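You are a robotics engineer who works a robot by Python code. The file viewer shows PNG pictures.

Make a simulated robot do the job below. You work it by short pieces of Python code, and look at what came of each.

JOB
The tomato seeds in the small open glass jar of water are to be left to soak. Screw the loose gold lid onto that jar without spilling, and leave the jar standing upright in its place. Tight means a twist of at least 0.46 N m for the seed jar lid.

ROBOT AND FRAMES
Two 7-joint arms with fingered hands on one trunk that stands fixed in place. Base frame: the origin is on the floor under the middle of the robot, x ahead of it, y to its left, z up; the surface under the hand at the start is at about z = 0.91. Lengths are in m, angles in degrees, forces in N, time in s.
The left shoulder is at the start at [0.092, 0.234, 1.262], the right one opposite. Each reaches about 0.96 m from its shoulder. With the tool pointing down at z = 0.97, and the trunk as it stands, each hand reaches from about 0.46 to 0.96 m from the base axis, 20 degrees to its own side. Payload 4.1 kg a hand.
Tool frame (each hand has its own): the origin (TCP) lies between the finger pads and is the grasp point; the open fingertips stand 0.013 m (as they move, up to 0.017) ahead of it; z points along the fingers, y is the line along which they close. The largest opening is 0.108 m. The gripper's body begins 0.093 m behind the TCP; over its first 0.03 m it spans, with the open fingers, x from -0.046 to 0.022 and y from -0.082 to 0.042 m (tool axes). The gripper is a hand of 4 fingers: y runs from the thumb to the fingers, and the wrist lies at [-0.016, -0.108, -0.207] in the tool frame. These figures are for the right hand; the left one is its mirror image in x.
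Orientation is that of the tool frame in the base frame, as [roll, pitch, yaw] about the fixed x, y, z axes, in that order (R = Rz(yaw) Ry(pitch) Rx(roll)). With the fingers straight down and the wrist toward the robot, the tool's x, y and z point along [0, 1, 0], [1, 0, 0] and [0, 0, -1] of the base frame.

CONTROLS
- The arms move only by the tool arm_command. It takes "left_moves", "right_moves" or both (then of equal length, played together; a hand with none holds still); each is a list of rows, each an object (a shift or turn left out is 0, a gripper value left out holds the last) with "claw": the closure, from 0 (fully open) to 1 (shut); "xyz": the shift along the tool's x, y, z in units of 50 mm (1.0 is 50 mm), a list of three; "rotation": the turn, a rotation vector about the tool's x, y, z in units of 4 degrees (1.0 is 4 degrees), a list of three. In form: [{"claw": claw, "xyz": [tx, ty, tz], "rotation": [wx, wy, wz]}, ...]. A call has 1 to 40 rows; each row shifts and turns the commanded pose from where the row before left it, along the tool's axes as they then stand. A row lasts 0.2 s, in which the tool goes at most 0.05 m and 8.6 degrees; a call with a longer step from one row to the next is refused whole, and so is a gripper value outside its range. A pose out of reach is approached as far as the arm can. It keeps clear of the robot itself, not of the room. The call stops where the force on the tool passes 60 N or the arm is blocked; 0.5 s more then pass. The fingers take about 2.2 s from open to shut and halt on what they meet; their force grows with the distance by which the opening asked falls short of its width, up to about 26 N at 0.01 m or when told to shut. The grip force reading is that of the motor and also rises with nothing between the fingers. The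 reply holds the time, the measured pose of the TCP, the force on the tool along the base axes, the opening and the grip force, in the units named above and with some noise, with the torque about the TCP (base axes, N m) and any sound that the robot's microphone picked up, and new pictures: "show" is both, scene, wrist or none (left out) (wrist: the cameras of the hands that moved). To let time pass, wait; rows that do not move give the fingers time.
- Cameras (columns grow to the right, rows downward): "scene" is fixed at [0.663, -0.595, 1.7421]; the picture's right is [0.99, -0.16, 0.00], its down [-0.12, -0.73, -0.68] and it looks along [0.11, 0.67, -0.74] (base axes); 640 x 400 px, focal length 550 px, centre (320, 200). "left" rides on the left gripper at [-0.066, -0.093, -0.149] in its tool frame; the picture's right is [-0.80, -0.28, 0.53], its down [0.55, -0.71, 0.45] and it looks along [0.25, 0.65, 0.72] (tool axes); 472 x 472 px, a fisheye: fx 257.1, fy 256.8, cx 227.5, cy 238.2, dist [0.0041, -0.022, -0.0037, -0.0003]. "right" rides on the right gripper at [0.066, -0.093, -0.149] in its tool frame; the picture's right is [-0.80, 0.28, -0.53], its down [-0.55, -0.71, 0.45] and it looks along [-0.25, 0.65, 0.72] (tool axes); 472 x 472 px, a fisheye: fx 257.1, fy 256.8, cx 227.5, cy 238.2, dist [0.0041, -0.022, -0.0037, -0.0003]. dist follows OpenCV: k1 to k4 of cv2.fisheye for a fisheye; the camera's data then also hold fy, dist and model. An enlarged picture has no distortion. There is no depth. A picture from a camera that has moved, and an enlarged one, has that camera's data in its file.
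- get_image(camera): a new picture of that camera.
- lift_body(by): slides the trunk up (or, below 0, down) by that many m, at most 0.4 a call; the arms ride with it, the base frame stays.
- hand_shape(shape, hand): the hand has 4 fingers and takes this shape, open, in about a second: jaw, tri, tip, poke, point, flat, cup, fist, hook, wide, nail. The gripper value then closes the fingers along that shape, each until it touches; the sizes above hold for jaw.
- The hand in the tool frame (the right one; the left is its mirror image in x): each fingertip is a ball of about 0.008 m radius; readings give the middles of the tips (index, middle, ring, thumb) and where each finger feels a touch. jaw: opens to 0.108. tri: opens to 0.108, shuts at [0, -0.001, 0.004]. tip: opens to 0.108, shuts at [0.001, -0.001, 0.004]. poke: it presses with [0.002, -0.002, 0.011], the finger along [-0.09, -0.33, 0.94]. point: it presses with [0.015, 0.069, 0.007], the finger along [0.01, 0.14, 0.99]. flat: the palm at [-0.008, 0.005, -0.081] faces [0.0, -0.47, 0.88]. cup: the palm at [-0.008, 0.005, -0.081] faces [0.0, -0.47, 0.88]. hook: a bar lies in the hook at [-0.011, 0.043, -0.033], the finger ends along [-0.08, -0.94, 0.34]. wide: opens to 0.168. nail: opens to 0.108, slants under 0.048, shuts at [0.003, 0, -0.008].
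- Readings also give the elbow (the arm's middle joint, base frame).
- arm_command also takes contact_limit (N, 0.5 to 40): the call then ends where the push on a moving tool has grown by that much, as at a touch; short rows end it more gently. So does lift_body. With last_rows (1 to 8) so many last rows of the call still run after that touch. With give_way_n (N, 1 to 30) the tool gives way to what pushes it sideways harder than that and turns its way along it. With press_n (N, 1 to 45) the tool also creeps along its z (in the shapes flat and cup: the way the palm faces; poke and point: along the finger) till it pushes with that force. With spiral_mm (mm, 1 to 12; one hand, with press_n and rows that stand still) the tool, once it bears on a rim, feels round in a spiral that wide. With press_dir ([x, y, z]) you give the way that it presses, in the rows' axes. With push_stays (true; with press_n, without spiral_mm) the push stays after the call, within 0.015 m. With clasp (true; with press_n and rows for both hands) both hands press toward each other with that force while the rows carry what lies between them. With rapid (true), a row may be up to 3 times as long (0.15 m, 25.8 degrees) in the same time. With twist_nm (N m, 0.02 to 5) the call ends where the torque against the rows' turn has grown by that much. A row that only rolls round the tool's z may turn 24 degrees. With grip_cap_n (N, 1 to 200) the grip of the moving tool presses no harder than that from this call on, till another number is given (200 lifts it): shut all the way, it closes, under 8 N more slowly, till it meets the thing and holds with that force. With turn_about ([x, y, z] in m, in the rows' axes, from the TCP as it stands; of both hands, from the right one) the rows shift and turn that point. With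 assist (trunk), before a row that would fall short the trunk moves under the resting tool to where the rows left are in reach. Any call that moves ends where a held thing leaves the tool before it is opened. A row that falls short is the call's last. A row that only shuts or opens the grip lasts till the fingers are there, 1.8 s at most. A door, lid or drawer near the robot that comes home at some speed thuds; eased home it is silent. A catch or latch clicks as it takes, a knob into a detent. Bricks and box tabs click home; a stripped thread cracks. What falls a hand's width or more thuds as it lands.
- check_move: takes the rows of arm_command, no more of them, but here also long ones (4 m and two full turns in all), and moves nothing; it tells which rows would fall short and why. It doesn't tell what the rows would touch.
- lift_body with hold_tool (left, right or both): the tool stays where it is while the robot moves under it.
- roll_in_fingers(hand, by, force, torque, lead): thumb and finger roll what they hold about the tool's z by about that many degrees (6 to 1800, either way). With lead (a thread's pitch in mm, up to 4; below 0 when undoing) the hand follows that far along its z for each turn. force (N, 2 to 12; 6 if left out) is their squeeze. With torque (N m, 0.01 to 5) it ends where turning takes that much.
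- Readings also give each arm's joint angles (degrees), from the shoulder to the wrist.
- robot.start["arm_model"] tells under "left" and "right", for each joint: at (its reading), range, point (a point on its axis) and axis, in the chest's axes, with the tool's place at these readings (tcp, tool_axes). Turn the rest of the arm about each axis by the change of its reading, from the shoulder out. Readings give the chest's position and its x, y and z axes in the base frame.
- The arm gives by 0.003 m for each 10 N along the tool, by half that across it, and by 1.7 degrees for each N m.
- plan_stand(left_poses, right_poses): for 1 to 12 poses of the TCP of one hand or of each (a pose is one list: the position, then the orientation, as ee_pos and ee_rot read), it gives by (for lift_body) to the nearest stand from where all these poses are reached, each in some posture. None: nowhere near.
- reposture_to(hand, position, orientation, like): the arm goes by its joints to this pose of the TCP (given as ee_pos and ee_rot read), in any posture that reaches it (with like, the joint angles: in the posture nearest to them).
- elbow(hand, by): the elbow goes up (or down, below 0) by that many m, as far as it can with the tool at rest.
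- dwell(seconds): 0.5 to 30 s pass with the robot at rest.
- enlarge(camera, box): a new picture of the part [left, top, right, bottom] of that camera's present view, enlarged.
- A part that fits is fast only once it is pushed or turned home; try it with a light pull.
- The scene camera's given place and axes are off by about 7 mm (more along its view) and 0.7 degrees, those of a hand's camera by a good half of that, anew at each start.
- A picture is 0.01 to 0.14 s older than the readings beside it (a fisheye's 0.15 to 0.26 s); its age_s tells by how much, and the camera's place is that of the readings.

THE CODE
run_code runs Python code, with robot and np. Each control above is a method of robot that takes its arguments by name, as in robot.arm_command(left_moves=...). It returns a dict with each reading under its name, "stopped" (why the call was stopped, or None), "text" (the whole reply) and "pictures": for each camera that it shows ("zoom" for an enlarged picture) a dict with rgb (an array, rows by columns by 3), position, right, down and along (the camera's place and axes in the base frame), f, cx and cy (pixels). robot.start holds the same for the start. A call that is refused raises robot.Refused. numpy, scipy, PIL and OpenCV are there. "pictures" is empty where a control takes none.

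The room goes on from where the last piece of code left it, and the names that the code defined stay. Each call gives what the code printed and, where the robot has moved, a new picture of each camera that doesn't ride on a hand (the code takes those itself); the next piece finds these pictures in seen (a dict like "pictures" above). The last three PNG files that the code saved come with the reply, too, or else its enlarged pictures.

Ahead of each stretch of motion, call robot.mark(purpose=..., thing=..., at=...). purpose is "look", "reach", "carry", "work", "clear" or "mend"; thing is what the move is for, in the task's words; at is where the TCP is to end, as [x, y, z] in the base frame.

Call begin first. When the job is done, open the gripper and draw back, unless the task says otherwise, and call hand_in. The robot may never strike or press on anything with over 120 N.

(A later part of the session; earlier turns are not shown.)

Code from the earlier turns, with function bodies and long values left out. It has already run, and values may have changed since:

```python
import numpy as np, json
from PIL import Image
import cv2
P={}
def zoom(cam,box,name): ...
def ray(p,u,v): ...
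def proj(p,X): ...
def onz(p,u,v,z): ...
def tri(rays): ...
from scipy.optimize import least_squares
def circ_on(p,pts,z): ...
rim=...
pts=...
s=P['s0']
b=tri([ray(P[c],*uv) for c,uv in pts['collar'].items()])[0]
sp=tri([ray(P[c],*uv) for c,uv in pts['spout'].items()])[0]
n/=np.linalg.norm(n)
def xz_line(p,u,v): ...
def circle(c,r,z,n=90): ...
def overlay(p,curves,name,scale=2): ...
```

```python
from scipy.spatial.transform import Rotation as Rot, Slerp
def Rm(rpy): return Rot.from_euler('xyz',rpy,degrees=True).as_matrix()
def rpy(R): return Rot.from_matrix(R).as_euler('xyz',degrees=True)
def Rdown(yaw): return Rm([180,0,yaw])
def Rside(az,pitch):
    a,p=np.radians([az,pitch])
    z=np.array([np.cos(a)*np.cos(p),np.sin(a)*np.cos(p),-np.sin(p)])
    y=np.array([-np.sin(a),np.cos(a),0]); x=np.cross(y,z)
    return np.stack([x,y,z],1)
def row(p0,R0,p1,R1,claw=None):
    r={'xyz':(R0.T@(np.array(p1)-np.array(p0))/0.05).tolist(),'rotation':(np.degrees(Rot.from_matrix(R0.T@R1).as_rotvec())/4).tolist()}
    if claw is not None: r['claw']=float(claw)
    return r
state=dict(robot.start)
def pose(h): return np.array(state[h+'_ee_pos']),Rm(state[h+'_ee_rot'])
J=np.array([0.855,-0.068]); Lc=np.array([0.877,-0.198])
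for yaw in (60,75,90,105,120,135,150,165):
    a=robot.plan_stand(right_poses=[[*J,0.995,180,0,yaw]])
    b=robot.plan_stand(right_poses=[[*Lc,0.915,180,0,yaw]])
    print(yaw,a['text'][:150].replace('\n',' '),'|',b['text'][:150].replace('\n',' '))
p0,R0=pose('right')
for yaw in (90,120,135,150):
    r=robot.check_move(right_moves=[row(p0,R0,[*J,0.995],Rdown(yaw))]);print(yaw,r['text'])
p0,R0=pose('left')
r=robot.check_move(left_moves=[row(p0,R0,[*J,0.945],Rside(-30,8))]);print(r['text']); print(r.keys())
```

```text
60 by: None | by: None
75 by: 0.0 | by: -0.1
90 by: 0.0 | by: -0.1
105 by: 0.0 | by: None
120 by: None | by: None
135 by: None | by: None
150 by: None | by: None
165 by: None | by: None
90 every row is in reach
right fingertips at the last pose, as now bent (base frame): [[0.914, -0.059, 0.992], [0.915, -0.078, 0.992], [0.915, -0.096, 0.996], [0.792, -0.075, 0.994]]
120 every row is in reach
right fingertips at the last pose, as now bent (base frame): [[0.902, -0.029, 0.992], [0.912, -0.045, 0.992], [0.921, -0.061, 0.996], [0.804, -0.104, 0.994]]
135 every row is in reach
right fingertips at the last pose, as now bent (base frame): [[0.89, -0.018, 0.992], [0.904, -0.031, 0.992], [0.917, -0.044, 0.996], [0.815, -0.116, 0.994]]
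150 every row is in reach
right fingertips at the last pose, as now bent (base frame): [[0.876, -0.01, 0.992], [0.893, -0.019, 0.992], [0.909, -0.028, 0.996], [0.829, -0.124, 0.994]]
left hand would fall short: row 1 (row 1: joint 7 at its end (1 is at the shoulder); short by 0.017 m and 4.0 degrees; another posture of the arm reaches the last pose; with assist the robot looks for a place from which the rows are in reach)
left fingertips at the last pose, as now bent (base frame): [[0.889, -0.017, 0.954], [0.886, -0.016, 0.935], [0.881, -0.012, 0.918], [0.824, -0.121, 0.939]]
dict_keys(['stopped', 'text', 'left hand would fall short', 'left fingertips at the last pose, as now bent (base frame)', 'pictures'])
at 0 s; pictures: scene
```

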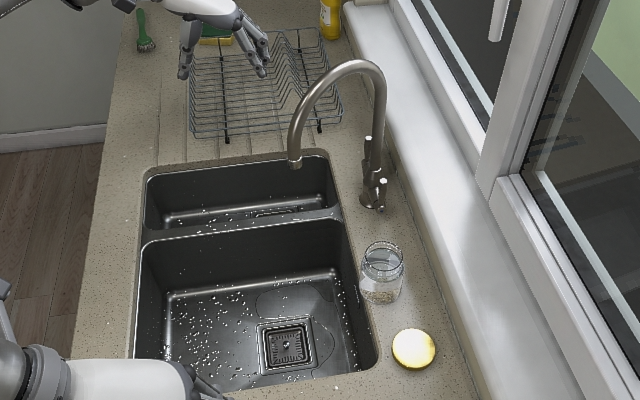

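```python
AM=robot.start['arm_model']
def chest(st=None):
    st=st or state
    return np.array(st['chest position']),np.array(st['chest axes']).T
def fk(h,q,st=None):
    m=AM[h]; R=np.eye(3); t=np.zeros(3); pts=[]
    for i in range(7):
        p=np.array(m['point'][i]); a=np.array(m['axis'][i]); a=a/np.linalg.norm(a)
        pts.append(R@p+t)
        Ri=Rot.from_rotvec(a*np.radians(q[i]-m['at'][i])).as_matrix()
        t=R@(p-Ri@p)+t; R=R@Ri
    cp,cR=chest(st)
    TA=np.array(m['tool_axes']).T
    U,_,V=np.linalg.svd(cR@R@TA)
    return cp+cR@(R@np.array(m['tcp'])+t), U@V, np.array([cp+cR@x for x in pts])
for h in('left','right'):
    p,R,pts_=fk(h,state[h+'_joint angles']);print(np.round(p,4),np.round(rpy(R),1),np.round(pts_[3],3))
def ik(h,p,R,q0,ez=None,w=1e-4,st=None):
    rg=np.array(AM[h]['range'])
    def f(q):
        a,B,pp=fk(h,q,st)
        e=[*(a-p),*(0.2*Rot.from_matrix(B@R.T).as_rotvec()),*(w*np.radians(q-q0))]
        if ez is not None: e.append(0.05*(pp[3][2]-ez))
        return e
    r=least_squares(f,np.clip(q0,rg[:,0]+.1,rg[:,1]-.1),bounds=(rg[:,0],rg[:,1]),x_scale=10)
    a,B,pp=fk(h,r.x,st)
    return r.x,np.linalg.norm(a-p),np.degrees(Rot.from_matrix(B@R.T).magnitude()),pp
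np.set_printoptions(suppress=True,precision=4,linewidth=160)
qL=np.array(state['left_joint angles']);qR=np.array(state['right_joint angles'])
for az,pi in [(-30,8),(-45,8),(-30,15),(-45,15),(-20,10)]:
  for ez in (1.25,1.15,1.08,1.02):
    q,e,er,pp=ik('left',np.array([*J,0.945]),Rside(az,pi),qL,ez)
    print(az,pi,ez,np.round(q),round(e,4),round(er,1),'elbow',np.round(pp[3],3),'wrist',np.round(pp[5],3))
for yaw in (60,75,90,120,135,150,165,180):
    q,e,er,pp=ik('right',np.array([*J,0.995]),Rdown(yaw),qR)
    print(yaw,np.round(q),round(e,4),round(er,1),'elbow',np.round(pp[3],3),'wrist',np.round(pp[5],3))
for yaw in (60,75,90,120):
    q,e,er,pp=ik('right',np.array([*Lc,0.915]),Rdown(yaw),qR)
    print('lid',yaw,np.round(q),round(e,4),round(er,1),'elbow',np.round(pp[3],3),'wrist',np.round(pp[5],3))
```

```text
[0.6201 0.1565 1.2347] [1.798e+02 1.000e-01 8.990e+01] [0.391 0.47  1.316]
[ 0.5468 -0.3872  1.2173] [179.9  -0.   90.1] [ 0.194 -0.603  1.286]
-30 8 1.25 [ 42. -18.  -2.  42. -91. -32. 172.] 0.0059 3.5 elbow [0.32  0.089 0.983] wrist [ 0.619 -0.053  0.976]
-30 8 1.15 [ 42. -18.  -3.  42. -91. -32. 172.] 0.006 3.4 elbow [0.32  0.09  0.982] wrist [ 0.619 -0.052  0.975]
-30 8 1.08 [ 42. -17.  -3.  42. -90. -32. 172.] 0.0061 3.4 elbow [0.32  0.091 0.982] wrist [ 0.619 -0.052  0.975]
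-30 8 1.02 [ 42. -17.  -4.  42. -90. -33. 172.] 0.0062 3.4 elbow [0.32  0.091 0.982] wrist [ 0.619 -0.052  0.975]
-45 8 1.25 [ 40. -14.   1.  45. -93. -12. 172.] 0.0017 1.2 elbow [0.32  0.117 0.97 ] wrist [0.632 0.003 0.964]
-45 8 1.15 [ 40. -14.  -1.  45. -92. -13. 172.] 0.0018 1.2 elbow [0.321 0.119 0.969] wrist [0.632 0.003 0.964]
-45 8 1.08 [ 40. -13.  -2.  45. -91. -13. 172.] 0.0018 1.2 elbow [0.321 0.121 0.969] wrist [0.631 0.003 0.964]
-45 8 1.02 [ 40. -13.  -2.  45. -90. -14. 172.] 0.0019 1.1 elbow [0.322 0.122 0.968] wrist [0.631 0.003 0.964]
-30 15 1.25 [ 48.  -5. -40.  43. -52. -50. 172.] 0.0005 0.3 elbow [0.362 0.145 0.998] wrist [ 0.625 -0.06   0.984]
-30 15 1.15 [ 48.  -5. -39.  43. -53. -49. 172.] 0.0003 0.2 elbow [0.361 0.144 0.998] wrist [ 0.624 -0.06   0.984]
-30 15 1.08 [ 48.  -5. -39.  43. -53. -49. 172.] 0.0001 0.1 elbow [0.361 0.143 0.997] wrist [ 0.624 -0.06   0.983]
-30 15 1.02 [ 48.  -5. -38.  43. -54. -49. 172.] 0.0 0.0 elbow [0.36  0.143 0.997] wrist [ 0.624 -0.06   0.983]
-45 15 1.25 [ 49.   7. -53.  52. -39. -38. 172.] 0.0005 0.4 elbow [0.381 0.217 1.003] wrist [ 0.635 -0.     0.985]
-45 15 1.15 [ 49.   7. -52.  52. -40. -38. 172.] 0.0003 0.2 elbow [0.38  0.215 1.002] wrist [ 0.634 -0.     0.984]
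-45 15 1.08 [ 49.   6. -52.  51. -41. -37. 172.] 0.0002 0.1 elbow [0.379 0.215 1.001] wrist [ 0.634 -0.     0.984]
-45 15 1.02 [ 49.   6. -51.  51. -41. -37. 172.] 0.0 0.0 elbow [0.379 0.214 1.001] wrist [ 0.634 -0.     0.983]
-20 10 1.25 [ 47. -21.  -1.  37. -91. -44. 172.] 0.0089 4.6 elbow [0.328 0.068 1.003] wrist [ 0.62  -0.088  0.987]
-20 10 1.15 [ 46. -20.  -2.  37. -90. -44. 172.] 0.009 4.6 elbow [0.328 0.069 1.002] wrist [ 0.62  -0.088  0.987]
-20 10 1.08 [ 46. -20.  -2.  37. -90. -44. 172.] 0.0091 4.6 elbow [0.328 0.069 1.002] wrist [ 0.619 -0.088  0.987]
-20 10 1.02 [ 46. -20.  -2.  37. -90. -44. 172.] 0.0092 4.6 elbow [0.328 0.07  1.002] wrist [ 0.619 -0.088  0.987]
60 [ 78.  15. -65.  50.  39. -81.  81.] 0.0 0.0 elbow [ 0.468 -0.215  1.182] wrist [ 0.753 -0.028  1.202]
75 [ 75.  20. -62.  57.  39. -75.  68.] 0.0 0.0 elbow [ 0.466 -0.248  1.171] wrist [ 0.746 -0.056  1.202]
90 [ 73.  22. -59.  61.  42. -69.  53.] 0.0 0.0 elbow [ 0.462 -0.271  1.165] wrist [ 0.747 -0.084  1.202]
120 [ 72.  24. -53.  58.  60. -60.  13.] 0.0 0.0 elbow [ 0.462 -0.285  1.169] wrist [ 0.769 -0.136  1.202]
135 [ 74.  22. -47.  49.  71. -61. -12.] 0.0 0.0 elbow [ 0.466 -0.268  1.179] wrist [ 0.79  -0.156  1.202]
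150 [ 82.  15. -44.  23.  85. -66. -44.] 0.0 0.0 elbow [ 0.473 -0.205  1.223] wrist [ 0.815 -0.17   1.202]
165 [ 83.  15. -44.  21.  91. -70. -60.] 0.0116 3.8 elbow [ 0.474 -0.203  1.23 ] wrist [ 0.816 -0.177  1.201]
180 [ 83.  15. -41.  21.  91. -75. -74.] 0.0236 7.8 elbow [ 0.474 -0.204  1.231] wrist [ 0.816 -0.179  1.203]
lid 60 [ 69.  22. -64.  45.  37. -68.  74.] 0.0 0.0 elbow [ 0.455 -0.275  1.14 ] wrist [ 0.775 -0.158  1.122]
lid 75 [ 66.  26. -60.  51.  38. -62.  59.] 0.0 0.0 elbow [ 0.448 -0.304  1.132] wrist [ 0.768 -0.186  1.122]
lid 90 [ 65.  28. -57.  53.  45. -56.  41.] 0.0 0.0 elbow [ 0.444 -0.32   1.13 ] wrist [ 0.769 -0.214  1.122]
lid 120 [ 68.  27. -49.  42.  69. -53.  -9.] 0.0 0.0 elbow [ 0.451 -0.309  1.147] wrist [ 0.791 -0.266  1.122]
at 0 s; pictures: none, as the robot has not moved
```

```python
for az,pi in [(-35,12),(-45,15),(-45,22),(-55,15),(-55,22),(-45,30)]:
  for ez in (1.0,1.05,1.1,1.15,1.2):
    out=[]
    for q0 in (np.array([49,7,-53,52,-39,-38,160.]),np.array([60,20,-70,55,140,45,0.])):
        q,e,er,pp=ik('left',np.array([*J,0.948]),Rside(az,pi),q0,ez,w=1e-5)
        out.append(f"{np.round(q).astype(int).tolist()} e{e:.4f} el{np.round(pp[3],2)}")
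    print(az,pi,ez,' | '.join(out))
```

```text
-35 12 1.0 [44, -7, -27, 44, -66, -38, 172] e0.0000 el[0.34 0.14 0.98] | [48, 2, -31, 64, 142, 48, -31] e0.0000 el[0.38 0.19 1.  ]
-35 12 1.05 [44, -7, -28, 44, -66, -38, 172] e0.0001 el[0.35 0.14 0.98] | [57, 9, -52, 62, 153, 56, -16] e0.0000 el[0.42 0.22 1.05]
-35 12 1.1 [44, -7, -28, 44, -65, -38, 172] e0.0002 el[0.35 0.14 0.98] | [66, 12, -69, 60, 163, 60, -3] e0.0000 el[0.44 0.22 1.1 ]
-35 12 1.15 [45, -7, -29, 44, -65, -39, 172] e0.0003 el[0.35 0.14 0.98] | [67, 12, -71, 60, 164, 61, -2] e0.0000 el[0.44 0.22 1.1 ]
-35 12 1.2 [45, -7, -29, 44, -64, -39, 172] e0.0004 el[0.35 0.14 0.98] | [67, 12, -71, 60, 164, 61, -2] e0.0001 el[0.44 0.22 1.1 ]
-45 15 1.0 [48, 6, -51, 52, -41, -37, 171] e0.0000 el[0.38 0.21 1.  ] | [47, 6, -29, 65, 156, 38, -46] e0.0000 el[0.38 0.22 1.  ]
-45 15 1.05 [49, 7, -52, 52, -40, -38, 172] e0.0001 el[0.38 0.22 1.  ] | [56, 14, -49, 65, 161, 45, -26] e0.0000 el[0.42 0.25 1.05]
-45 15 1.1 [49, 7, -53, 52, -39, -38, 172] e0.0002 el[0.38 0.22 1.  ] | [61, 16, -60, 64, 164, 47, -16] e0.0000 el[0.43 0.26 1.08]
-45 15 1.15 [49, 7, -53, 52, -39, -38, 172] e0.0003 el[0.38 0.22 1.  ] | [61, 16, -61, 64, 164, 47, -16] e0.0001 el[0.43 0.26 1.08]
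-45 15 1.2 [49, 7, -53, 52, -39, -38, 172] e0.0004 el[0.38 0.22 1.  ] | [62, 17, -61, 64, 164, 48, -15] e0.0002 el[0.43 0.26 1.08]
-45 22 1.0 [48, 5, -47, 55, -30, -41, 153] e0.0000 el[0.38 0.2  1.  ] | [47, 4, -23, 66, 163, 42, -61] e0.0000 el[0.38 0.21 1.  ]
-45 22 1.05 [58, 14, -70, 58, -19, -47, 171] e0.0000 el[0.42 0.24 1.05] | [49, 7, -29, 65, 164, 44, -55] e0.0001 el[0.39 0.22 1.01]
-45 22 1.1 [58, 14, -72, 58, -18, -47, 172] e0.0001 el[0.42 0.25 1.05] | [50, 7, -30, 65, 164, 44, -54] e0.0003 el[0.39 0.23 1.01]
-45 22 1.15 [58, 14, -72, 58, -18, -47, 172] e0.0002 el[0.42 0.25 1.05] | [50, 8, -31, 65, 164, 44, -52] e0.0005 el[0.39 0.23 1.02]
-45 22 1.2 [58, 14, -72, 58, -18, -47, 172] e0.0003 el[0.42 0.25 1.05] | [50, 8, -32, 65, 164, 44, -51] e0.0006 el[0.39 0.23 1.02]
-55 15 1.0 [48, 9, -48, 52, -40, -24, 167] e0.0000 el[0.38 0.23 1.  ] | [57, 18, -53, 63, 164, 32, -25] e0.0014 el[0.42 0.27 1.06]
-55 15 1.05 [49, 11, -53, 52, -39, -25, 172] e0.0001 el[0.39 0.24 1.01] | [59, 19, -57, 63, 164, 33, -20] e0.0013 el[0.43 0.28 1.07]
-55 15 1.1 [49, 11, -53, 52, -39, -25, 172] e0.0002 el[0.39 0.24 1.01] | [62, 20, -62, 63, 164, 34, -15] e0.0013 el[0.43 0.28 1.09]
-55 15 1.15 [50, 11, -53, 52, -39, -25, 172] e0.0003 el[0.39 0.24 1.01] | [64, 20, -67, 63, 164, 35, -10] e0.0013 el[0.44 0.28 1.1 ]
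-55 15 1.2 [50, 11, -54, 52, -38, -25, 172] e0.0004 el[0.39 0.24 1.01] | [66, 21, -71, 63, 164, 36, -6] e0.0014 el[0.45 0.27 1.11]
-55 22 1.0 [48, 8, -46, 57, -22, -31, 143] e0.0000 el[0.38 0.23 1.  ] | [50, 10, -34, 64, 164, 34, -51] e0.0057 el[0.39 0.24 1.02]
-55 22 1.05 [57, 17, -69, 58, -20, -34, 168] e0.0000 el[0.41 0.27 1.05] | [51, 11, -36, 64, 164, 34, -48] e0.0057 el[0.4  0.25 1.02]
-55 22 1.1 [58, 18, -73, 58, -19, -34, 172] e0.0001 el[0.42 0.27 1.06] | [51, 12, -39, 63, 164, 34, -45] e0.0057 el[0.4  0.25 1.03]
-55 22 1.15 [59, 18, -73, 58, -19, -34, 172] e0.0002 el[0.42 0.27 1.06] | [53, 13, -41, 63, 164, 34, -42] e0.0057 el[0.4  0.26 1.03]
-55 22 1.2 [59, 18, -73, 58, -19, -34, 172] e0.0003 el[0.42 0.27 1.06] | [54, 14, -44, 63, 164, 35, -39] e0.0057 el[0.41 0.26 1.04]
-45 30 1.0 [48, 0, -39, 57, -23, -47, 134] e0.0000 el[0.37 0.18 1.  ] | [47, -2, -12, 65, 164, 47, -80] e0.0000 el[0.37 0.18 1.  ]
-45 30 1.05 [58, 12, -65, 60, -10, -51, 154] e0.0000 el[0.42 0.23 1.05] | [47, -2, -12, 65, 164, 47, -79] e0.0002 el[0.37 0.18 1.  ]
-45 30 1.1 [66, 17, -83, 62, -1, -52, 169] e0.0000 el[0.44 0.25 1.1 ] | [47, -2, -12, 65, 164, 47, -79] e0.0003 el[0.37 0.18 1.  ]
-45 30 1.15 [68, 18, -87, 63, 1, -52, 172] e0.0001 el[0.45 0.25 1.11] | [47, -1, -13, 65, 164, 47, -78] e0.0004 el[0.37 0.18 1.  ]
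-45 30 1.2 [68, 18, -87, 63, 1, -52, 172] e0.0002 el[0.45 0.25 1.11] | [47, -1, -13, 65, 164, 47, -78] e0.0006 el[0.37 0.18 1.  ]
at 0 s; pictures: none, as the robot has not moved
```

```python
z_=zoom('scene',[140,0,290,94],'sh')
pL,RL=pose('left')
def toolpt(p,uv,x,pT,RT):
    o,d=ray(p,*uv); n=RT[:,0]; t=((pT+x*n-o)@n)/(d@n); return RT.T@(o+t*d-pT)
tips=np.array(state['left_fingertips'])
print(proj(z_,pL+tips@RL.T))
grid=[]
for y in np.arange(-0.1,0.101,0.02):
    grid.append((np.array([pL+RL@[-0.009,y,zz] for zz in np.arange(-0.14,0.021,0.002)]),(255,0,0) if abs(y)<1e-6 else (0,255,255)))
for zz in np.arange(-0.14,0.021,0.02):
    grid.append((np.array([pL+RL@[-0.009,y,zz] for y in np.arange(-0.1,0.101,0.002)]),(255,0,0) if abs(zz)<1e-6 else (0,255,255)))
overlay(z_,grid,'o_sh.png')
```

```text
sh (400, 640, 3) {'position': [0.663, -0.595, 1.7421], 'right': [0.9872, -0.1593, 0.0], 'down': [-0.1172, -0.7262, -0.6775], 'along': [0.1079, 0.6688, -0.7356], 'f': 2338.3, 'cx': 766.8, 'cy': 851.1, 'age_s': 0.039}
[[510.9696 336.0271]
 [506.663  305.5076]
 [504.7724 270.0464]
 [181.1347 337.5466]]
at 0 s; pictures: sh.png, o_sh.png
```

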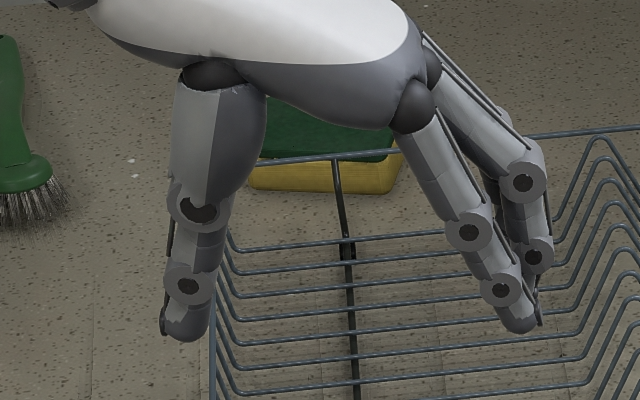

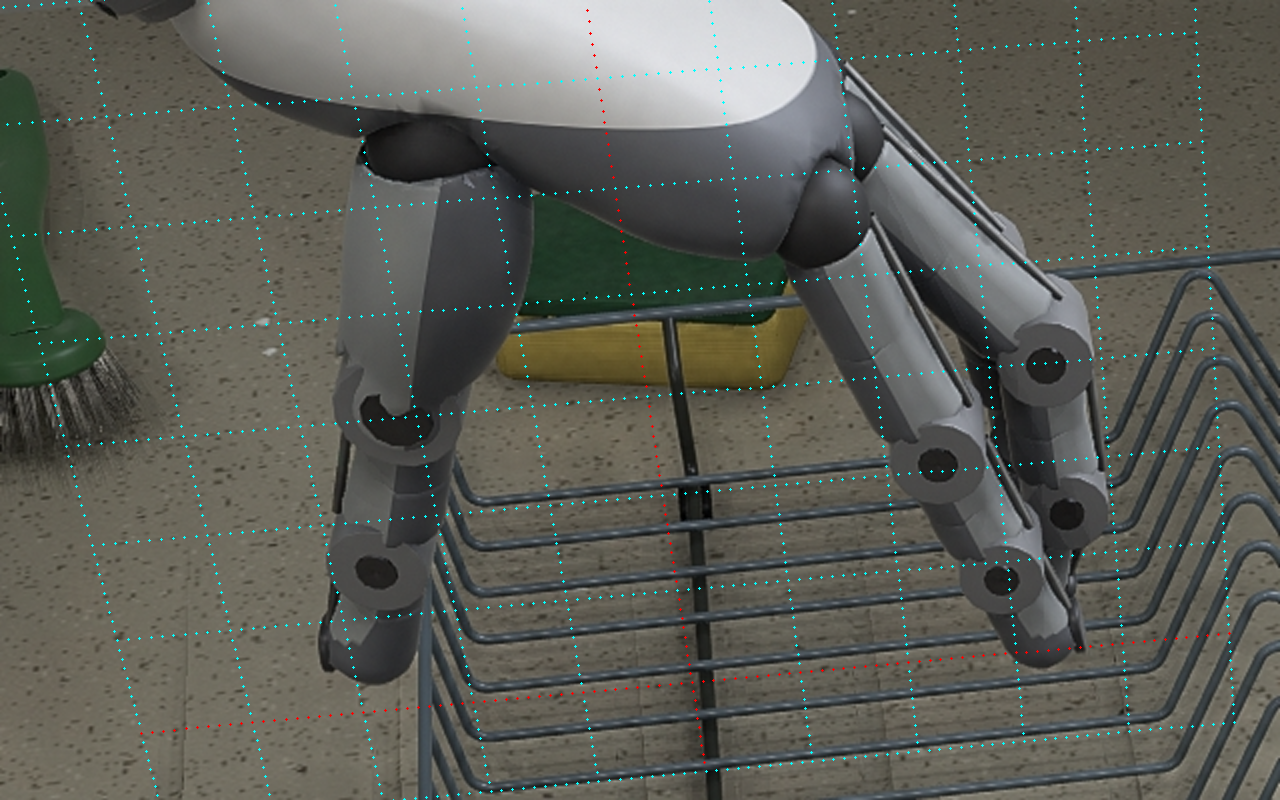

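```python
from scipy.interpolate import CubicSpline
def Rside(az,pitch,roll=0):
    a,p=np.radians([az,pitch])
    z=np.array([np.cos(a)*np.cos(p),np.sin(a)*np.cos(p),-np.sin(p)])
    y=np.array([-np.sin(a),np.cos(a),0]); x=np.cross(y,z)
    return np.stack([x,y,z],1)@Rot.from_euler('z',roll,degrees=True).as_matrix()
def ease(n):
    t=np.linspace(0,1,n+1); v=np.minimum(1,np.minimum(t,1-t)/0.25); v=(v[1:]+v[:-1])/2
    s=np.concatenate([[0],np.cumsum(v)]); return s/s[-1]
def path(wps,R0,R1,n,rot_end=1.0,rot_start=0.0):
    wps=np.array(wps,float); d=np.concatenate([[0],np.cumsum(np.linalg.norm(np.diff(wps,axis=0),axis=1)+1e-9)]); d/=d[-1]
    cs=CubicSpline(d,wps,bc_type='natural'); s=ease(n)
    sl=Slerp([0,1],Rot.from_matrix([R0,R1]))
    return [(cs(x),sl(np.clip((x-rot_start)/(rot_end-rot_start),0,1)).as_matrix()) for x in s]
def rows_of(ps,claws=None):
    return [row(*ps[i],*ps[i+1],None if claws is None else claws[i]) for i in range(len(ps)-1)]
def lim(rows): return max(np.linalg.norm(r['xyz']) for r in rows)*50,max(np.linalg.norm(r['rotation']) for r in rows)*4
# right-hand sphere model (tool frame), mirrored for left
def seg(a,b,ra,rb,n=6): return [(*(np.array(a)+(np.array(b)-np.array(a))*t),ra+(rb-ra)*t) for t in np.linspace(0,1,n)]
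def handmodel(h,op=0.108):
    k=op/2+0.008; m=[]
    m+=seg((0.005,-0.036,-0.11),(-0.003,-(0.036+k)/2-0.006,-0.05),0.018,0.012)+seg((-0.003,-(0.036+k)/2-0.006,-0.05),(-0.006,-k,0.004),0.011,0.009)
    for x,b in((0.009,0.0),(-0.01,0.016),(-0.028,0.014)):
        m+=seg((x,0.035,-0.085),(x,0.035+(k-0.035)*0.6+b+0.002,-0.034),0.012,0.01)+seg((x,0.035+(k-0.035)*0.6+b+0.002,-0.034),(x,k,0.006),0.01,0.009)
    m+=seg((-0.012,0.01,-0.115),(-0.014,-0.05,-0.135),0.036,0.04)+seg((-0.014,-0.05,-0.135),(-0.016,-0.108,-0.207),0.042,0.05)
    m+=seg((0.066,-0.093,-0.149),(0.07,-0.106,-0.165),0.022,0.025,3)
    m=np.array(m)
    if h=='left': m[:,0]*=-1
    return m
arc=[(0.724,0.044,1.125),(0.726,0.046,1.172),(0.738,0.053,1.226),(0.768,0.072,1.262),(0.806,0.096,1.268),(0.839,0.116,1.257),(0.871,0.136,1.226),(0.887,0.146,1.183),(0.889,0.148,0.9)]
TAP=[]
for a,b in zip(arc[:-1],arc[1:]): TAP+=seg(a,b,0.013,0.013,8)
TAP+=seg((0.889,0.084,0.94),(0.889,0.084,1.015),0.013,0.008)+seg((0.889,0.084,0.943),(0.889,0.21,0.943),0.013,0.013)
TAP=np.array(TAP)
SILL=np.array(seg((0.951,-0.4,1.012),(0.951,0.2,1.012),0.014,0.014,121))
def world(m,p,R): w=m.copy(); w[:,:3]=p+m[:,:3]@R.T; return w
def clear(A,B): return float((np.linalg.norm(A[:,None,:3]-B[None,:,:3],axis=2)-A[:,None,3]-B[None,:,3]).min())
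RG=Rside(-45,24,4)
print('tips height offset',(np.array(state['left_fingertips'])*[1,0.75,1])@RG.T)
pL,RL=pose('left');pR,RR=pose('right')
N=22
psL=path([pL,(0.625,0.135,1.13),(0.665,0.095,1.04),(0.735,0.045,0.99),(0.80,-0.013,0.968)],RL,RG,N,0.85)
psR=path([pR,(0.70,-0.30,1.12),(0.80,-0.232,1.02),(0.848,-0.202,0.962)],RR,Rdown(85),N)
rl,rr=rows_of(psL),rows_of(psR)
print(lim(rl),lim(rr))
q=qL.copy()
for (p,R),(p2,R2) in zip(psL,psR):
    q,e,er,pp=ik('left',p,R,q,w=1e-3)
    W=world(handmodel('left'),p,R);W2=world(handmodel('right',0.09),p2,R2)
    print(np.round(p,3),np.round(q).astype(int),f'{e:.4f}','el',np.round(pp[3],2),f'tap {clear(W,TAP):.3f} low {(W[:,2]-W[:,3]).min():.3f} hands {clear(W,W2):.3f} sill {clear(W2,SILL):.3f}')
print(robot.check_move(left_moves=rl+[row(*psL[-1],[*J,0.946],RG)],right_moves=rr+[row(*psR[-1],[*Lc,0.915],Rdown(85))])['text'])
```

```text
tips height offset [[ 0.038   0.0255  0.0106]
 [ 0.0334  0.0322 -0.0081]
 [ 0.0272  0.0413 -0.0226]
 [-0.0329 -0.0306 -0.0097]]
(np.float64(24.717609128039634), np.float64(5.474739396338711)) (np.float64(26.577715274421763), np.float64(0.30386740331492545))
[0.625 0.155 1.233] [ 83  59 -52 121  70 -96  76] 0.0000 el [0.39 0.47 1.32] tap 0.084 low 1.218 hands 0.361 sill 0.377
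[0.624 0.155 1.231] [ 83  59 -52 122  69 -96  76] 0.0000 el [0.39 0.47 1.31] tap 0.084 low 1.216 hands 0.359 sill 0.375
[0.624 0.154 1.224] [ 82  60 -52 123  68 -95  78] 0.0000 el [0.39 0.47 1.31] tap 0.084 low 1.209 hands 0.356 sill 0.368
[0.623 0.152 1.213] [ 80  60 -52 124  66 -94  80] 0.0000 el [0.39 0.48 1.3 ] tap 0.084 low 1.198 hands 0.350 sill 0.357
[0.622 0.15  1.198] [ 77  60 -52 126  63 -92  84] 0.0000 el [0.38 0.48 1.28] tap 0.084 low 1.181 hands 0.343 sill 0.342
[0.622 0.146 1.178] [ 73  60 -52 129  58 -90  89] 0.0000 el [0.38 0.49 1.26] tap 0.083 low 1.160 hands 0.335 sill 0.322
[0.622 0.142 1.156] [ 68  60 -53 131  51 -88  94] 0.0000 el [0.37 0.5  1.24] tap 0.082 low 1.135 hands 0.325 sill 0.300
[0.625 0.136 1.132] [ 63  59 -53 132  44 -85  99] 0.0000 el [0.37 0.5  1.21] tap 0.079 low 1.110 hands 0.316 sill 0.276
[0.629 0.128 1.109] [ 59  57 -54 132  36 -83 104] 0.0000 el [0.36 0.5  1.18] tap 0.074 low 1.086 hands 0.307 sill 0.252
[0.637 0.12  1.087] [ 54  55 -55 131  28 -81 108] 0.0000 el [0.36 0.49 1.15] tap 0.072 low 1.063 hands 0.297 sill 0.229
[0.647 0.11  1.067] [ 50  52 -55 129  21 -79 113] 0.0000 el [0.35 0.48 1.12] tap 0.073 low 1.042 hands 0.287 sill 0.205
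[0.659 0.1   1.048] [ 47  49 -56 125  13 -76 116] 0.0000 el [0.35 0.47 1.09] tap 0.075 low 1.023 hands 0.275 sill 0.182
[0.673 0.089 1.031] [ 44  45 -56 121   7 -73 120] 0.0000 el [0.34 0.46 1.07] tap 0.078 low 1.006 hands 0.262 sill 0.159
[0.689 0.078 1.017] [ 42  41 -56 116   1 -69 125] 0.0000 el [0.34 0.44 1.04] tap 0.081 low 0.992 hands 0.248 sill 0.137
[0.707 0.066 1.005] [ 40  37 -55 111  -5 -66 129] 0.0000 el [0.34 0.42 1.02] tap 0.083 low 0.978 hands 0.231 sill 0.116
[0.725 0.052 0.995] [ 39  33 -54 105 -11 -63 134] 0.0000 el [0.33 0.4  1.  ] tap 0.085 low 0.965 hands 0.213 sill 0.096
[0.743 0.038 0.986] [ 38  28 -53  99 -17 -59 139] 0.0000 el [0.33 0.37 0.99] tap 0.076 low 0.955 hands 0.193 sill 0.076
[0.76  0.024 0.98 ] [ 38  24 -53  92 -22 -57 144] 0.0000 el [0.34 0.34 0.98] tap 0.063 low 0.947 hands 0.172 sill 0.056
[0.775 0.011 0.975] [ 40  22 -53  88 -22 -55 145] 0.0000 el [0.35 0.33 0.98] tap 0.055 low 0.942 hands 0.151 sill 0.040
[0.786 0.    0.972] [ 41  20 -53  84 -22 -54 146] 0.0000 el [0.35 0.32 0.98] tap 0.049 low 0.939 hands 0.134 sill 0.029
[ 0.794 -0.007  0.97 ] [ 42  19 -53  82 -23 -53 147] 0.0000 el [0.36 0.31 0.98] tap 0.046 low 0.937 hands 0.123 sill 0.023
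[ 0.798 -0.012  0.968] [ 43  18 -53  80 -23 -52 147] 0.0000 el [0.36 0.3  0.99] tap 0.045 low 0.935 hands 0.116 sill 0.020
[ 0.8   -0.013  0.968] [ 43  18 -53  80 -23 -52 147] 0.0000 el [0.36 0.3  0.99] tap 0.045 low 0.935 hands 0.113 sill 0.019
every row is in reach
left fingertips at the last pose, as now bent (base frame): [[0.902, -0.031, 0.957], [0.898, -0.025, 0.94], [0.892, -0.015, 0.925], [0.809, -0.108, 0.936]]
right fingertips at the last pose, as now bent (base frame): [[0.937, -0.194, 0.912], [0.936, -0.213, 0.912], [0.934, -0.231, 0.916], [0.814, -0.199, 0.914]]
at 0 s; pictures: scene
```

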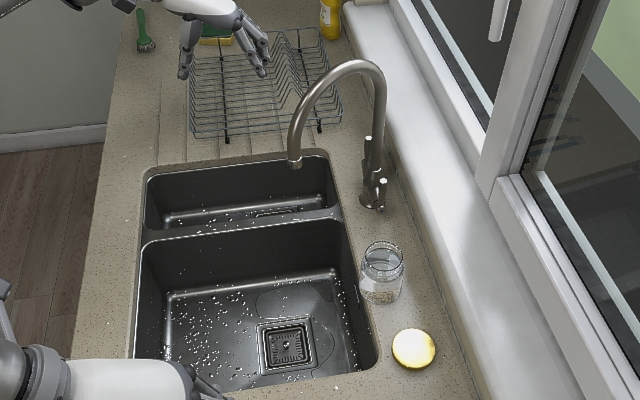

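```python
LOG=[]
def upd(r,show=True,keys=None):
    global state
    for k,v in r.items():
        if k not in('pictures','text'): state[k]=v
    LOG.append({k:v for k,v in r.items() if k!='pictures'})
    if show: print(r['text'])
    return r
robot.mark(purpose='reach',thing='gold lid',at=[0.877,-0.198,0.916])
r=upd(robot.hand_shape(shape='tri',hand='right'))
R_=robot.get_image(camera='right');Image.fromarray(R_['pictures']['right']['rgb']).resize((944,944),Image.LANCZOS).save('r1.png')
```

```text
t: 0.9
left_ee_pos: [0.6241, 0.1556, 1.2335]
left_ee_rot: [-179.9, -0.2, 90.0]
left_contact_force: [0.6, -0.3, -0.4]
left_moment: [0.01, 0.01, -0.01]
left_opening: 0.1073
left_finger_force: 0.0
left_shape: jaw
left_fingertips: [[-0.0101, 0.0609, 0.0038], [0.0103, 0.061, 0.0041], [0.028, 0.0621, 0.0001], [0.0063, -0.0606, 0.0025]]
left_joint angles: [83.0, 59.9, -51.9, 122.2, 70.0, -96.6, 75.9]
left_elbow: [0.3882, 0.4702, 1.3153]
right_ee_pos: [0.5502, -0.3901, 1.2153]
right_ee_rot: [-179.9, 0.0, 90.0]
right_contact_force: [0.0, -0.2, -1.0]
right_moment: [-0.01, 0.0, 0.02]
right_opening: 0.1054
right_finger_force: 0.0
right_shape: tri
right_fingertips: [[0.0101, 0.0606, 0.0042], [-0.0096, 0.0629, 0.0044], [-0.0278, -0.0068, -0.0585], [-0.007, -0.0612, 0.0025]]
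right_joint angles: [43.1, 89.1, -15.4, 129.1, 79.9, -84.5, 52.1]
right_elbow: [0.1911, -0.6054, 1.29]
trunk travel left (down, up): [-0.75, 0.19]
chest position: [0.0052, -0.0003, 1.2424]
chest axes: [[1.0, 0.0, -0.0037], [0.0, 1.0, 0.0009], [0.0037, -0.0009, 1.0]]
at 1 s; pictures: scene, r1.png
```

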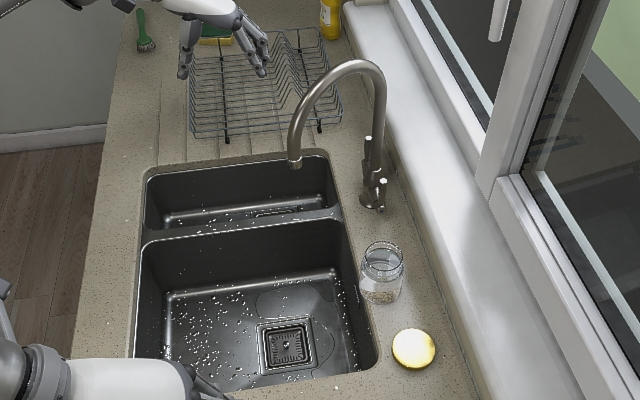

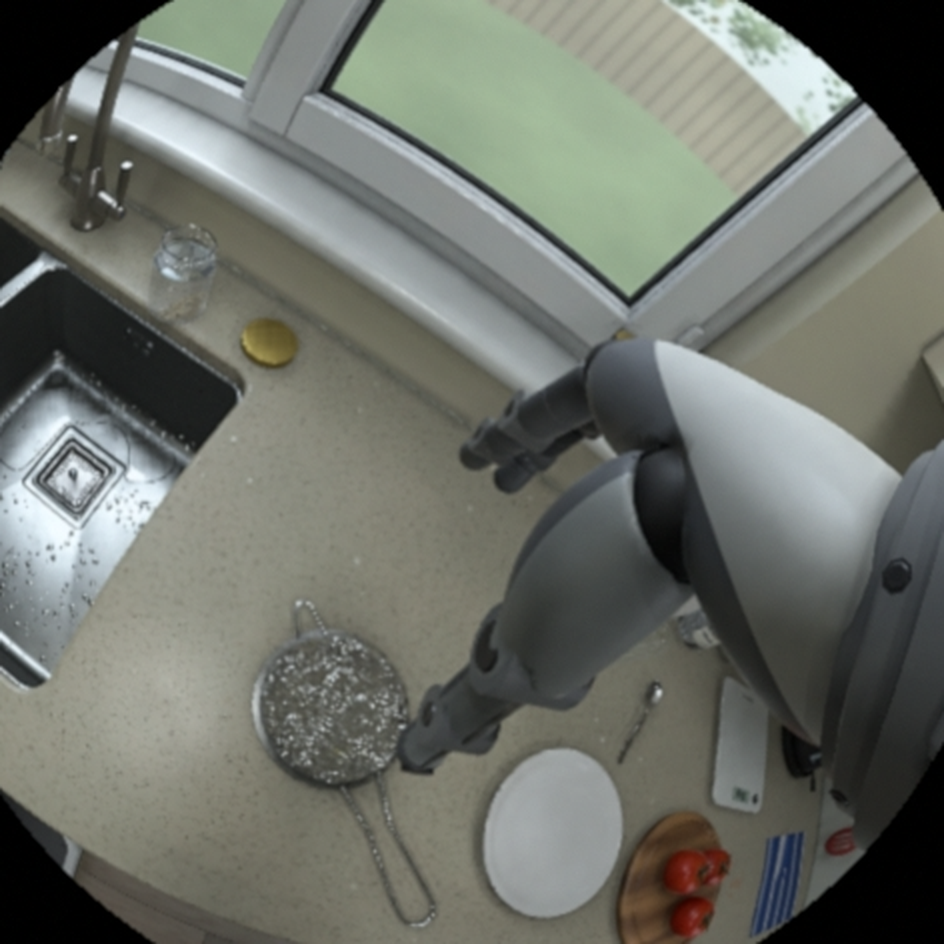

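```python
RG=Rside(-45,24,3)
cmd={'left':(np.array([0.6244,0.1554,1.2333]),Rm([-179.9,-0.1,90.0])),'right':(np.array([0.5503,-0.3893,1.2153]),Rm([180,0,90]))}
N=20
Rv=Slerp([0,1],Rot.from_matrix([cmd['left'][1],RG]))(0.85).as_matrix()
psL=path([cmd['left'][0],(0.628,0.135,1.13),(0.66,0.10,1.06),(0.705,0.066,1.02)],cmd['left'][1],Rv,N)
psR=path([cmd['right'][0],(0.70,-0.30,1.12),(0.80,-0.232,1.02),(0.845,-0.202,0.962)],cmd['right'][1],Rdown(85),N)
rl,rr=rows_of(psL,[0]*N),rows_of(psR,np.minimum(0.17,np.linspace(0.03,0.4,N)))
print(lim(rl),lim(rr), min(clear(world(handmodel('left'),p,R),TAP) for p,R in psL))
robot.mark(purpose='reach',thing='gold lid (right hand) and seed jar (left hand)',at=[0.845,-0.202,0.962])
r=upd(robot.arm_command(left_moves=rl,right_moves=rr,show='wrist'))
cmd={'left':psL[-1],'right':psR[-1]}
def keep(r,tag):
    for c in ('left','right'):
        if c in r['pictures']:
            P[c[0]+tag]=r['pictures'][c]; Image.fromarray(r['pictures'][c]['rgb']).resize((944,944),Image.LANCZOS).save(c[0]+tag+'.png')
keep(r,'2')
print(cmd['left'][0],rpy(cmd['left'][1]))
```

```text
(np.float64(17.4872193784217), np.float64(4.366144907433317)) (np.float64(29.065041885884575), np.float64(0.3333333333333386)) 0.0697804965498463
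t: 6.1
left_ee_pos: [0.7046, 0.0666, 1.02]
left_ee_rot: [170.1, 56.1, 119.3]
left_contact_force: [-0.2, 0.7, -0.2]
left_moment: [0.0, -0.01, -0.03]
left_opening: 0.1078
left_finger_force: 0.1
left_shape: jaw
left_fingertips: [[-0.0101, 0.0609, 0.0038], [0.0099, 0.0626, 0.0038], [0.028, 0.0621, 0.0001], [0.0063, -0.0606, 0.0025]]
left_joint angles: [39.5, 37.0, -54.2, 113.3, -6.8, -68.2, 132.7]
left_elbow: [0.3341, 0.4156, 1.0174]
right_ee_pos: [0.8444, -0.2022, 0.9633]
right_ee_rot: [180.0, 0.2, 85.2]
right_contact_force: [-0.4, 0.0, -0.6]
right_moment: [-0.01, -0.04, 0.03]
right_opening: 0.0912
right_finger_force: 0.0
right_shape: tri
right_fingertips: [[0.0094, 0.0528, 0.0047], [-0.0098, 0.0513, 0.0042], [-0.0273, -0.0079, -0.0601], [-0.0063, -0.0518, 0.0029]]
right_joint angles: [62.6, 34.4, -53.2, 71.3, 39.4, -69.1, 52.0]
right_elbow: [0.4298, -0.3681, 1.133]
left joints allow a turn about the tool's z of: [350.0, -90.0]
right joints allow a turn about the tool's z of: [70.0, -60.0]
trunk travel left (down, up): [-0.75, 0.19]
chest position: [0.0055, -0.0001, 1.2421]
chest axes: [[1.0, 0.0, -0.0047], [0.0, 1.0, 0.0], [0.0047, 0.0, 1.0]]
[0.705 0.066 1.02 ] [169.9395  55.8373 119.12  ]
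at 6 s; pictures: scene, l2.png, r2.png
```

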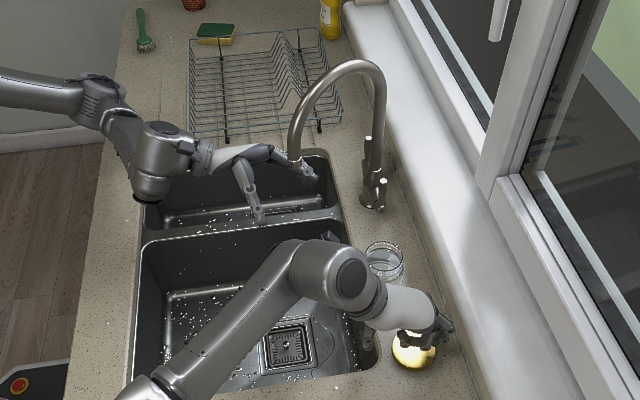

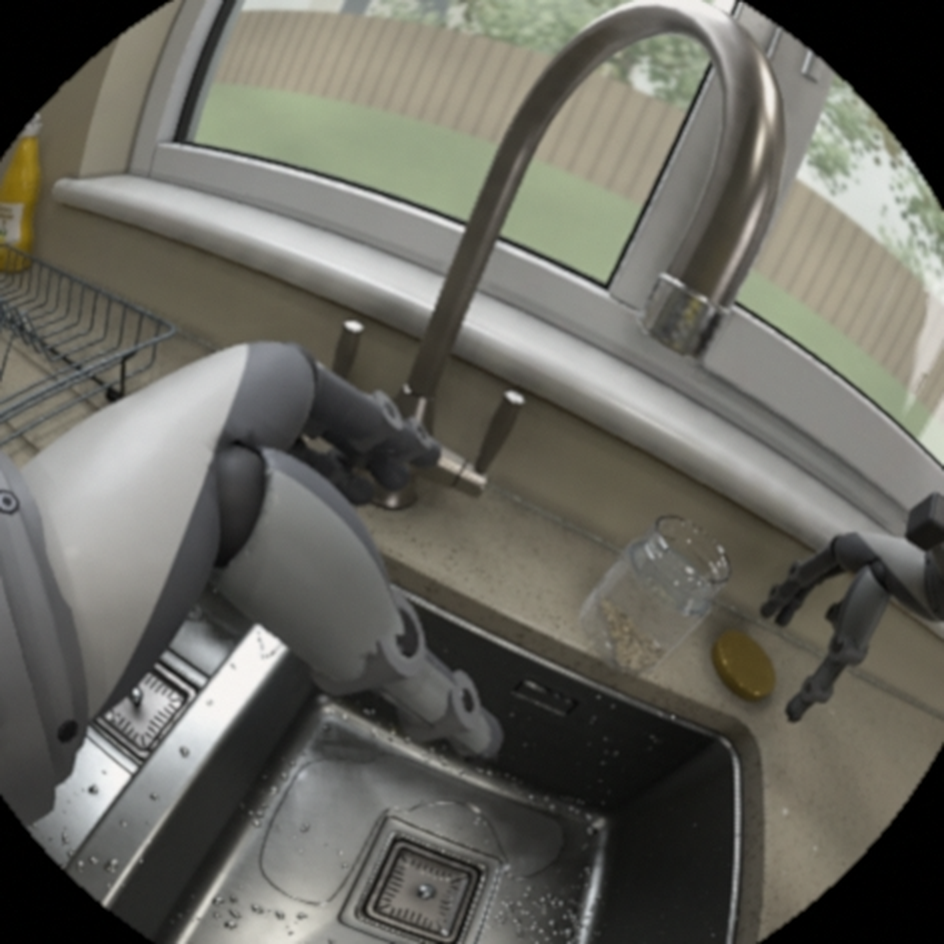

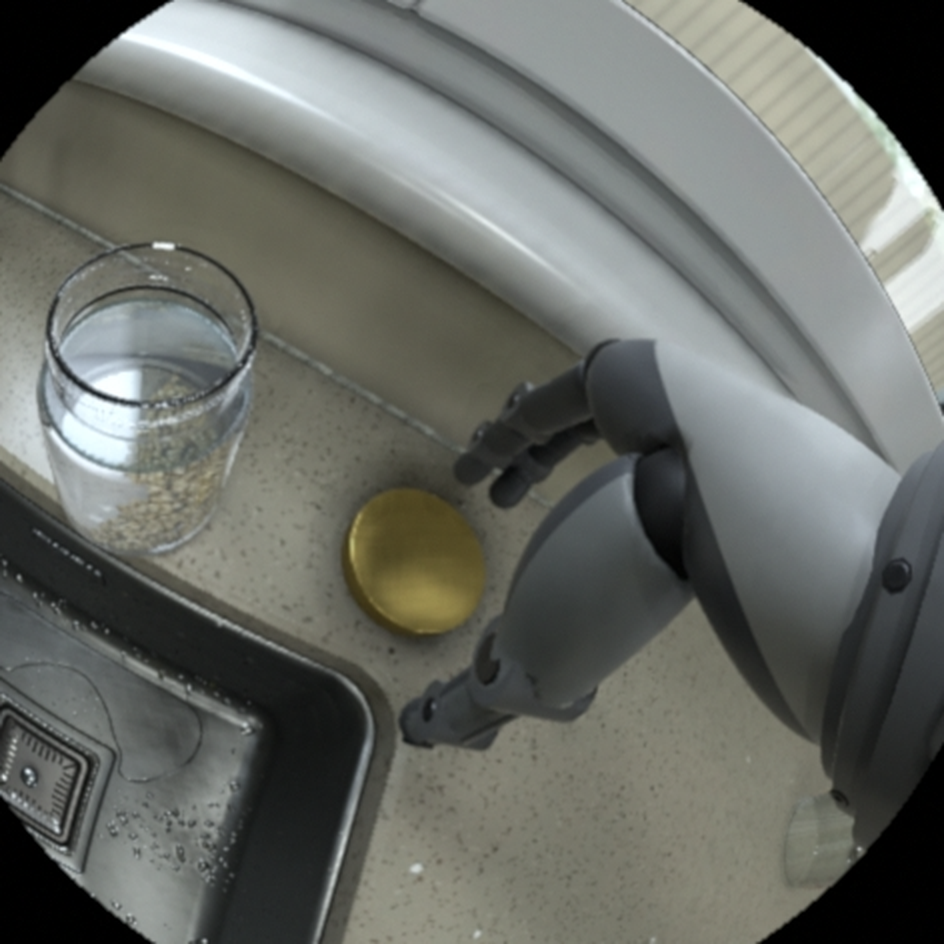

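```python
zoom('right',[160,232,255,327],'r2l')
zoom('right',[0,110,175,285],'r2j')
zoom('left',[280,245,410,375],'l2j')
```

```text
r2l (472, 472, 3) {'position': [0.7562, -0.1283, 1.1117], 'right': [0.2161, -0.8161, 0.5361], 'down': [-0.7473, -0.4916, -0.447], 'along': [0.6283, -0.304, -0.7161], 'f': 1198.4, 'cx': 336.8, 'cy': 29.5, 'age_s': 0.206}
r2j (472, 472, 3) {'position': [0.7562, -0.1283, 1.1117], 'right': [0.2161, -0.8161, 0.5361], 'down': [-0.7473, -0.4916, -0.447], 'along': [0.6283, -0.304, -0.7161], 'f': 366.3, 'cx': 548.3, 'cy': 342.4, 'age_s': 0.206}
l2j (472, 472, 3) {'position': [0.568, 0.0718, 1.1474], 'right': [0.2889, -0.8944, 0.3414], 'down': [-0.4621, -0.4426, -0.7685], 'along': [0.8385, 0.0642, -0.5412], 'f': 590.3, 'cx': -122.5, 'cy': 4.9, 'age_s': 0.231}
at 6 s; pictures: r2l.png, r2j.png, l2j.png
```

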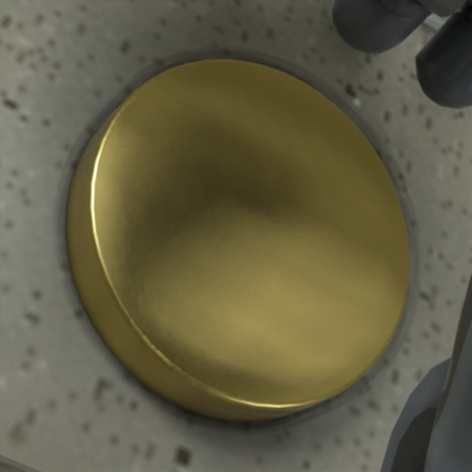

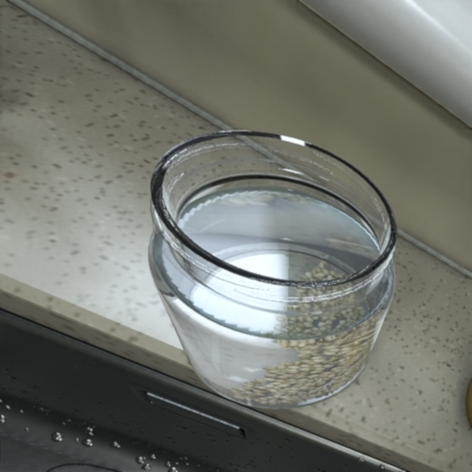

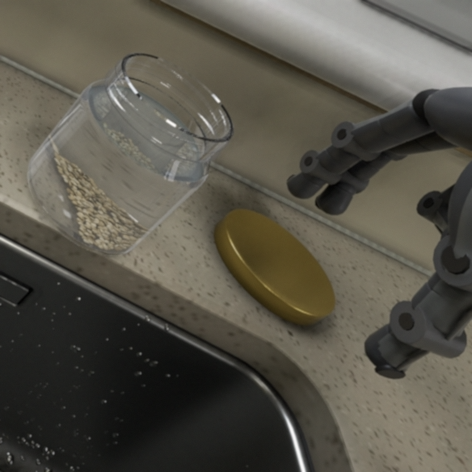

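```python
def tipsw(h,p=None,R=None):
    if p is None: p,R=pose(h)
    return p+np.array(state[h+'_fingertips'])@R.T
def ballcurves(p,Xs,r=0.008,col=(255,0,0)):
    out=[]
    for X in Xs:
        d=X-np.array(p['position']);d/=np.linalg.norm(d);a=np.cross(d,[0,0,1]);a/=np.linalg.norm(a);b=np.cross(d,a)
        t=np.linspace(0,2*np.pi,36);out.append((np.vstack([X+r*(np.outer(np.cos(t),a)+np.outer(np.sin(t),b)),X]),col))
    return out
def zq(cam,box,name):
    z=robot.enlarge(camera=cam,box=box)['pictures']['zoom']; P[name]=z; return z
TR2=tipsw('right');TL2=tipsw('left')
for cam,box,name,T in [('right',[185,215,355,385],'r2t',TR2),('left',[190,210,360,380],'l2t',TL2),('scene',[235,150,355,225],'s2t',TL2)]:
    z=zq(cam,box,name); overlay(z,ballcurves(z,T),'o_'+name+'.png'); print(name,np.round(proj(z,T),1).tolist())
print(np.round(proj(P['r2l'],TR2),1).tolist(),np.round(proj(P['l2j'],TR2),1).tolist())
```

```text
r2t [[122.8, 47.8], [161.7, 77.4], [317.8, 179.6], [67.5, 348.7]]
l2t [[79.0, 44.4], [38.0, 69.8], [-2.5, 91.5], [150.9, 402.1]]
s2t [[403.8, 172.3], [388.0, 185.0], [363.4, 191.5], [128.4, 399.9]]
[[362.9, 10.6], [443.9, 72.2], [768.4, 284.6], [248.1, 636.1]] [[320.8, 187.5], [352.9, 205.1], [537.9, 233.8], [416.2, 357.5]]
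at 6 s; pictures: o_r2t.png, o_l2t.png, o_s2t.png
```

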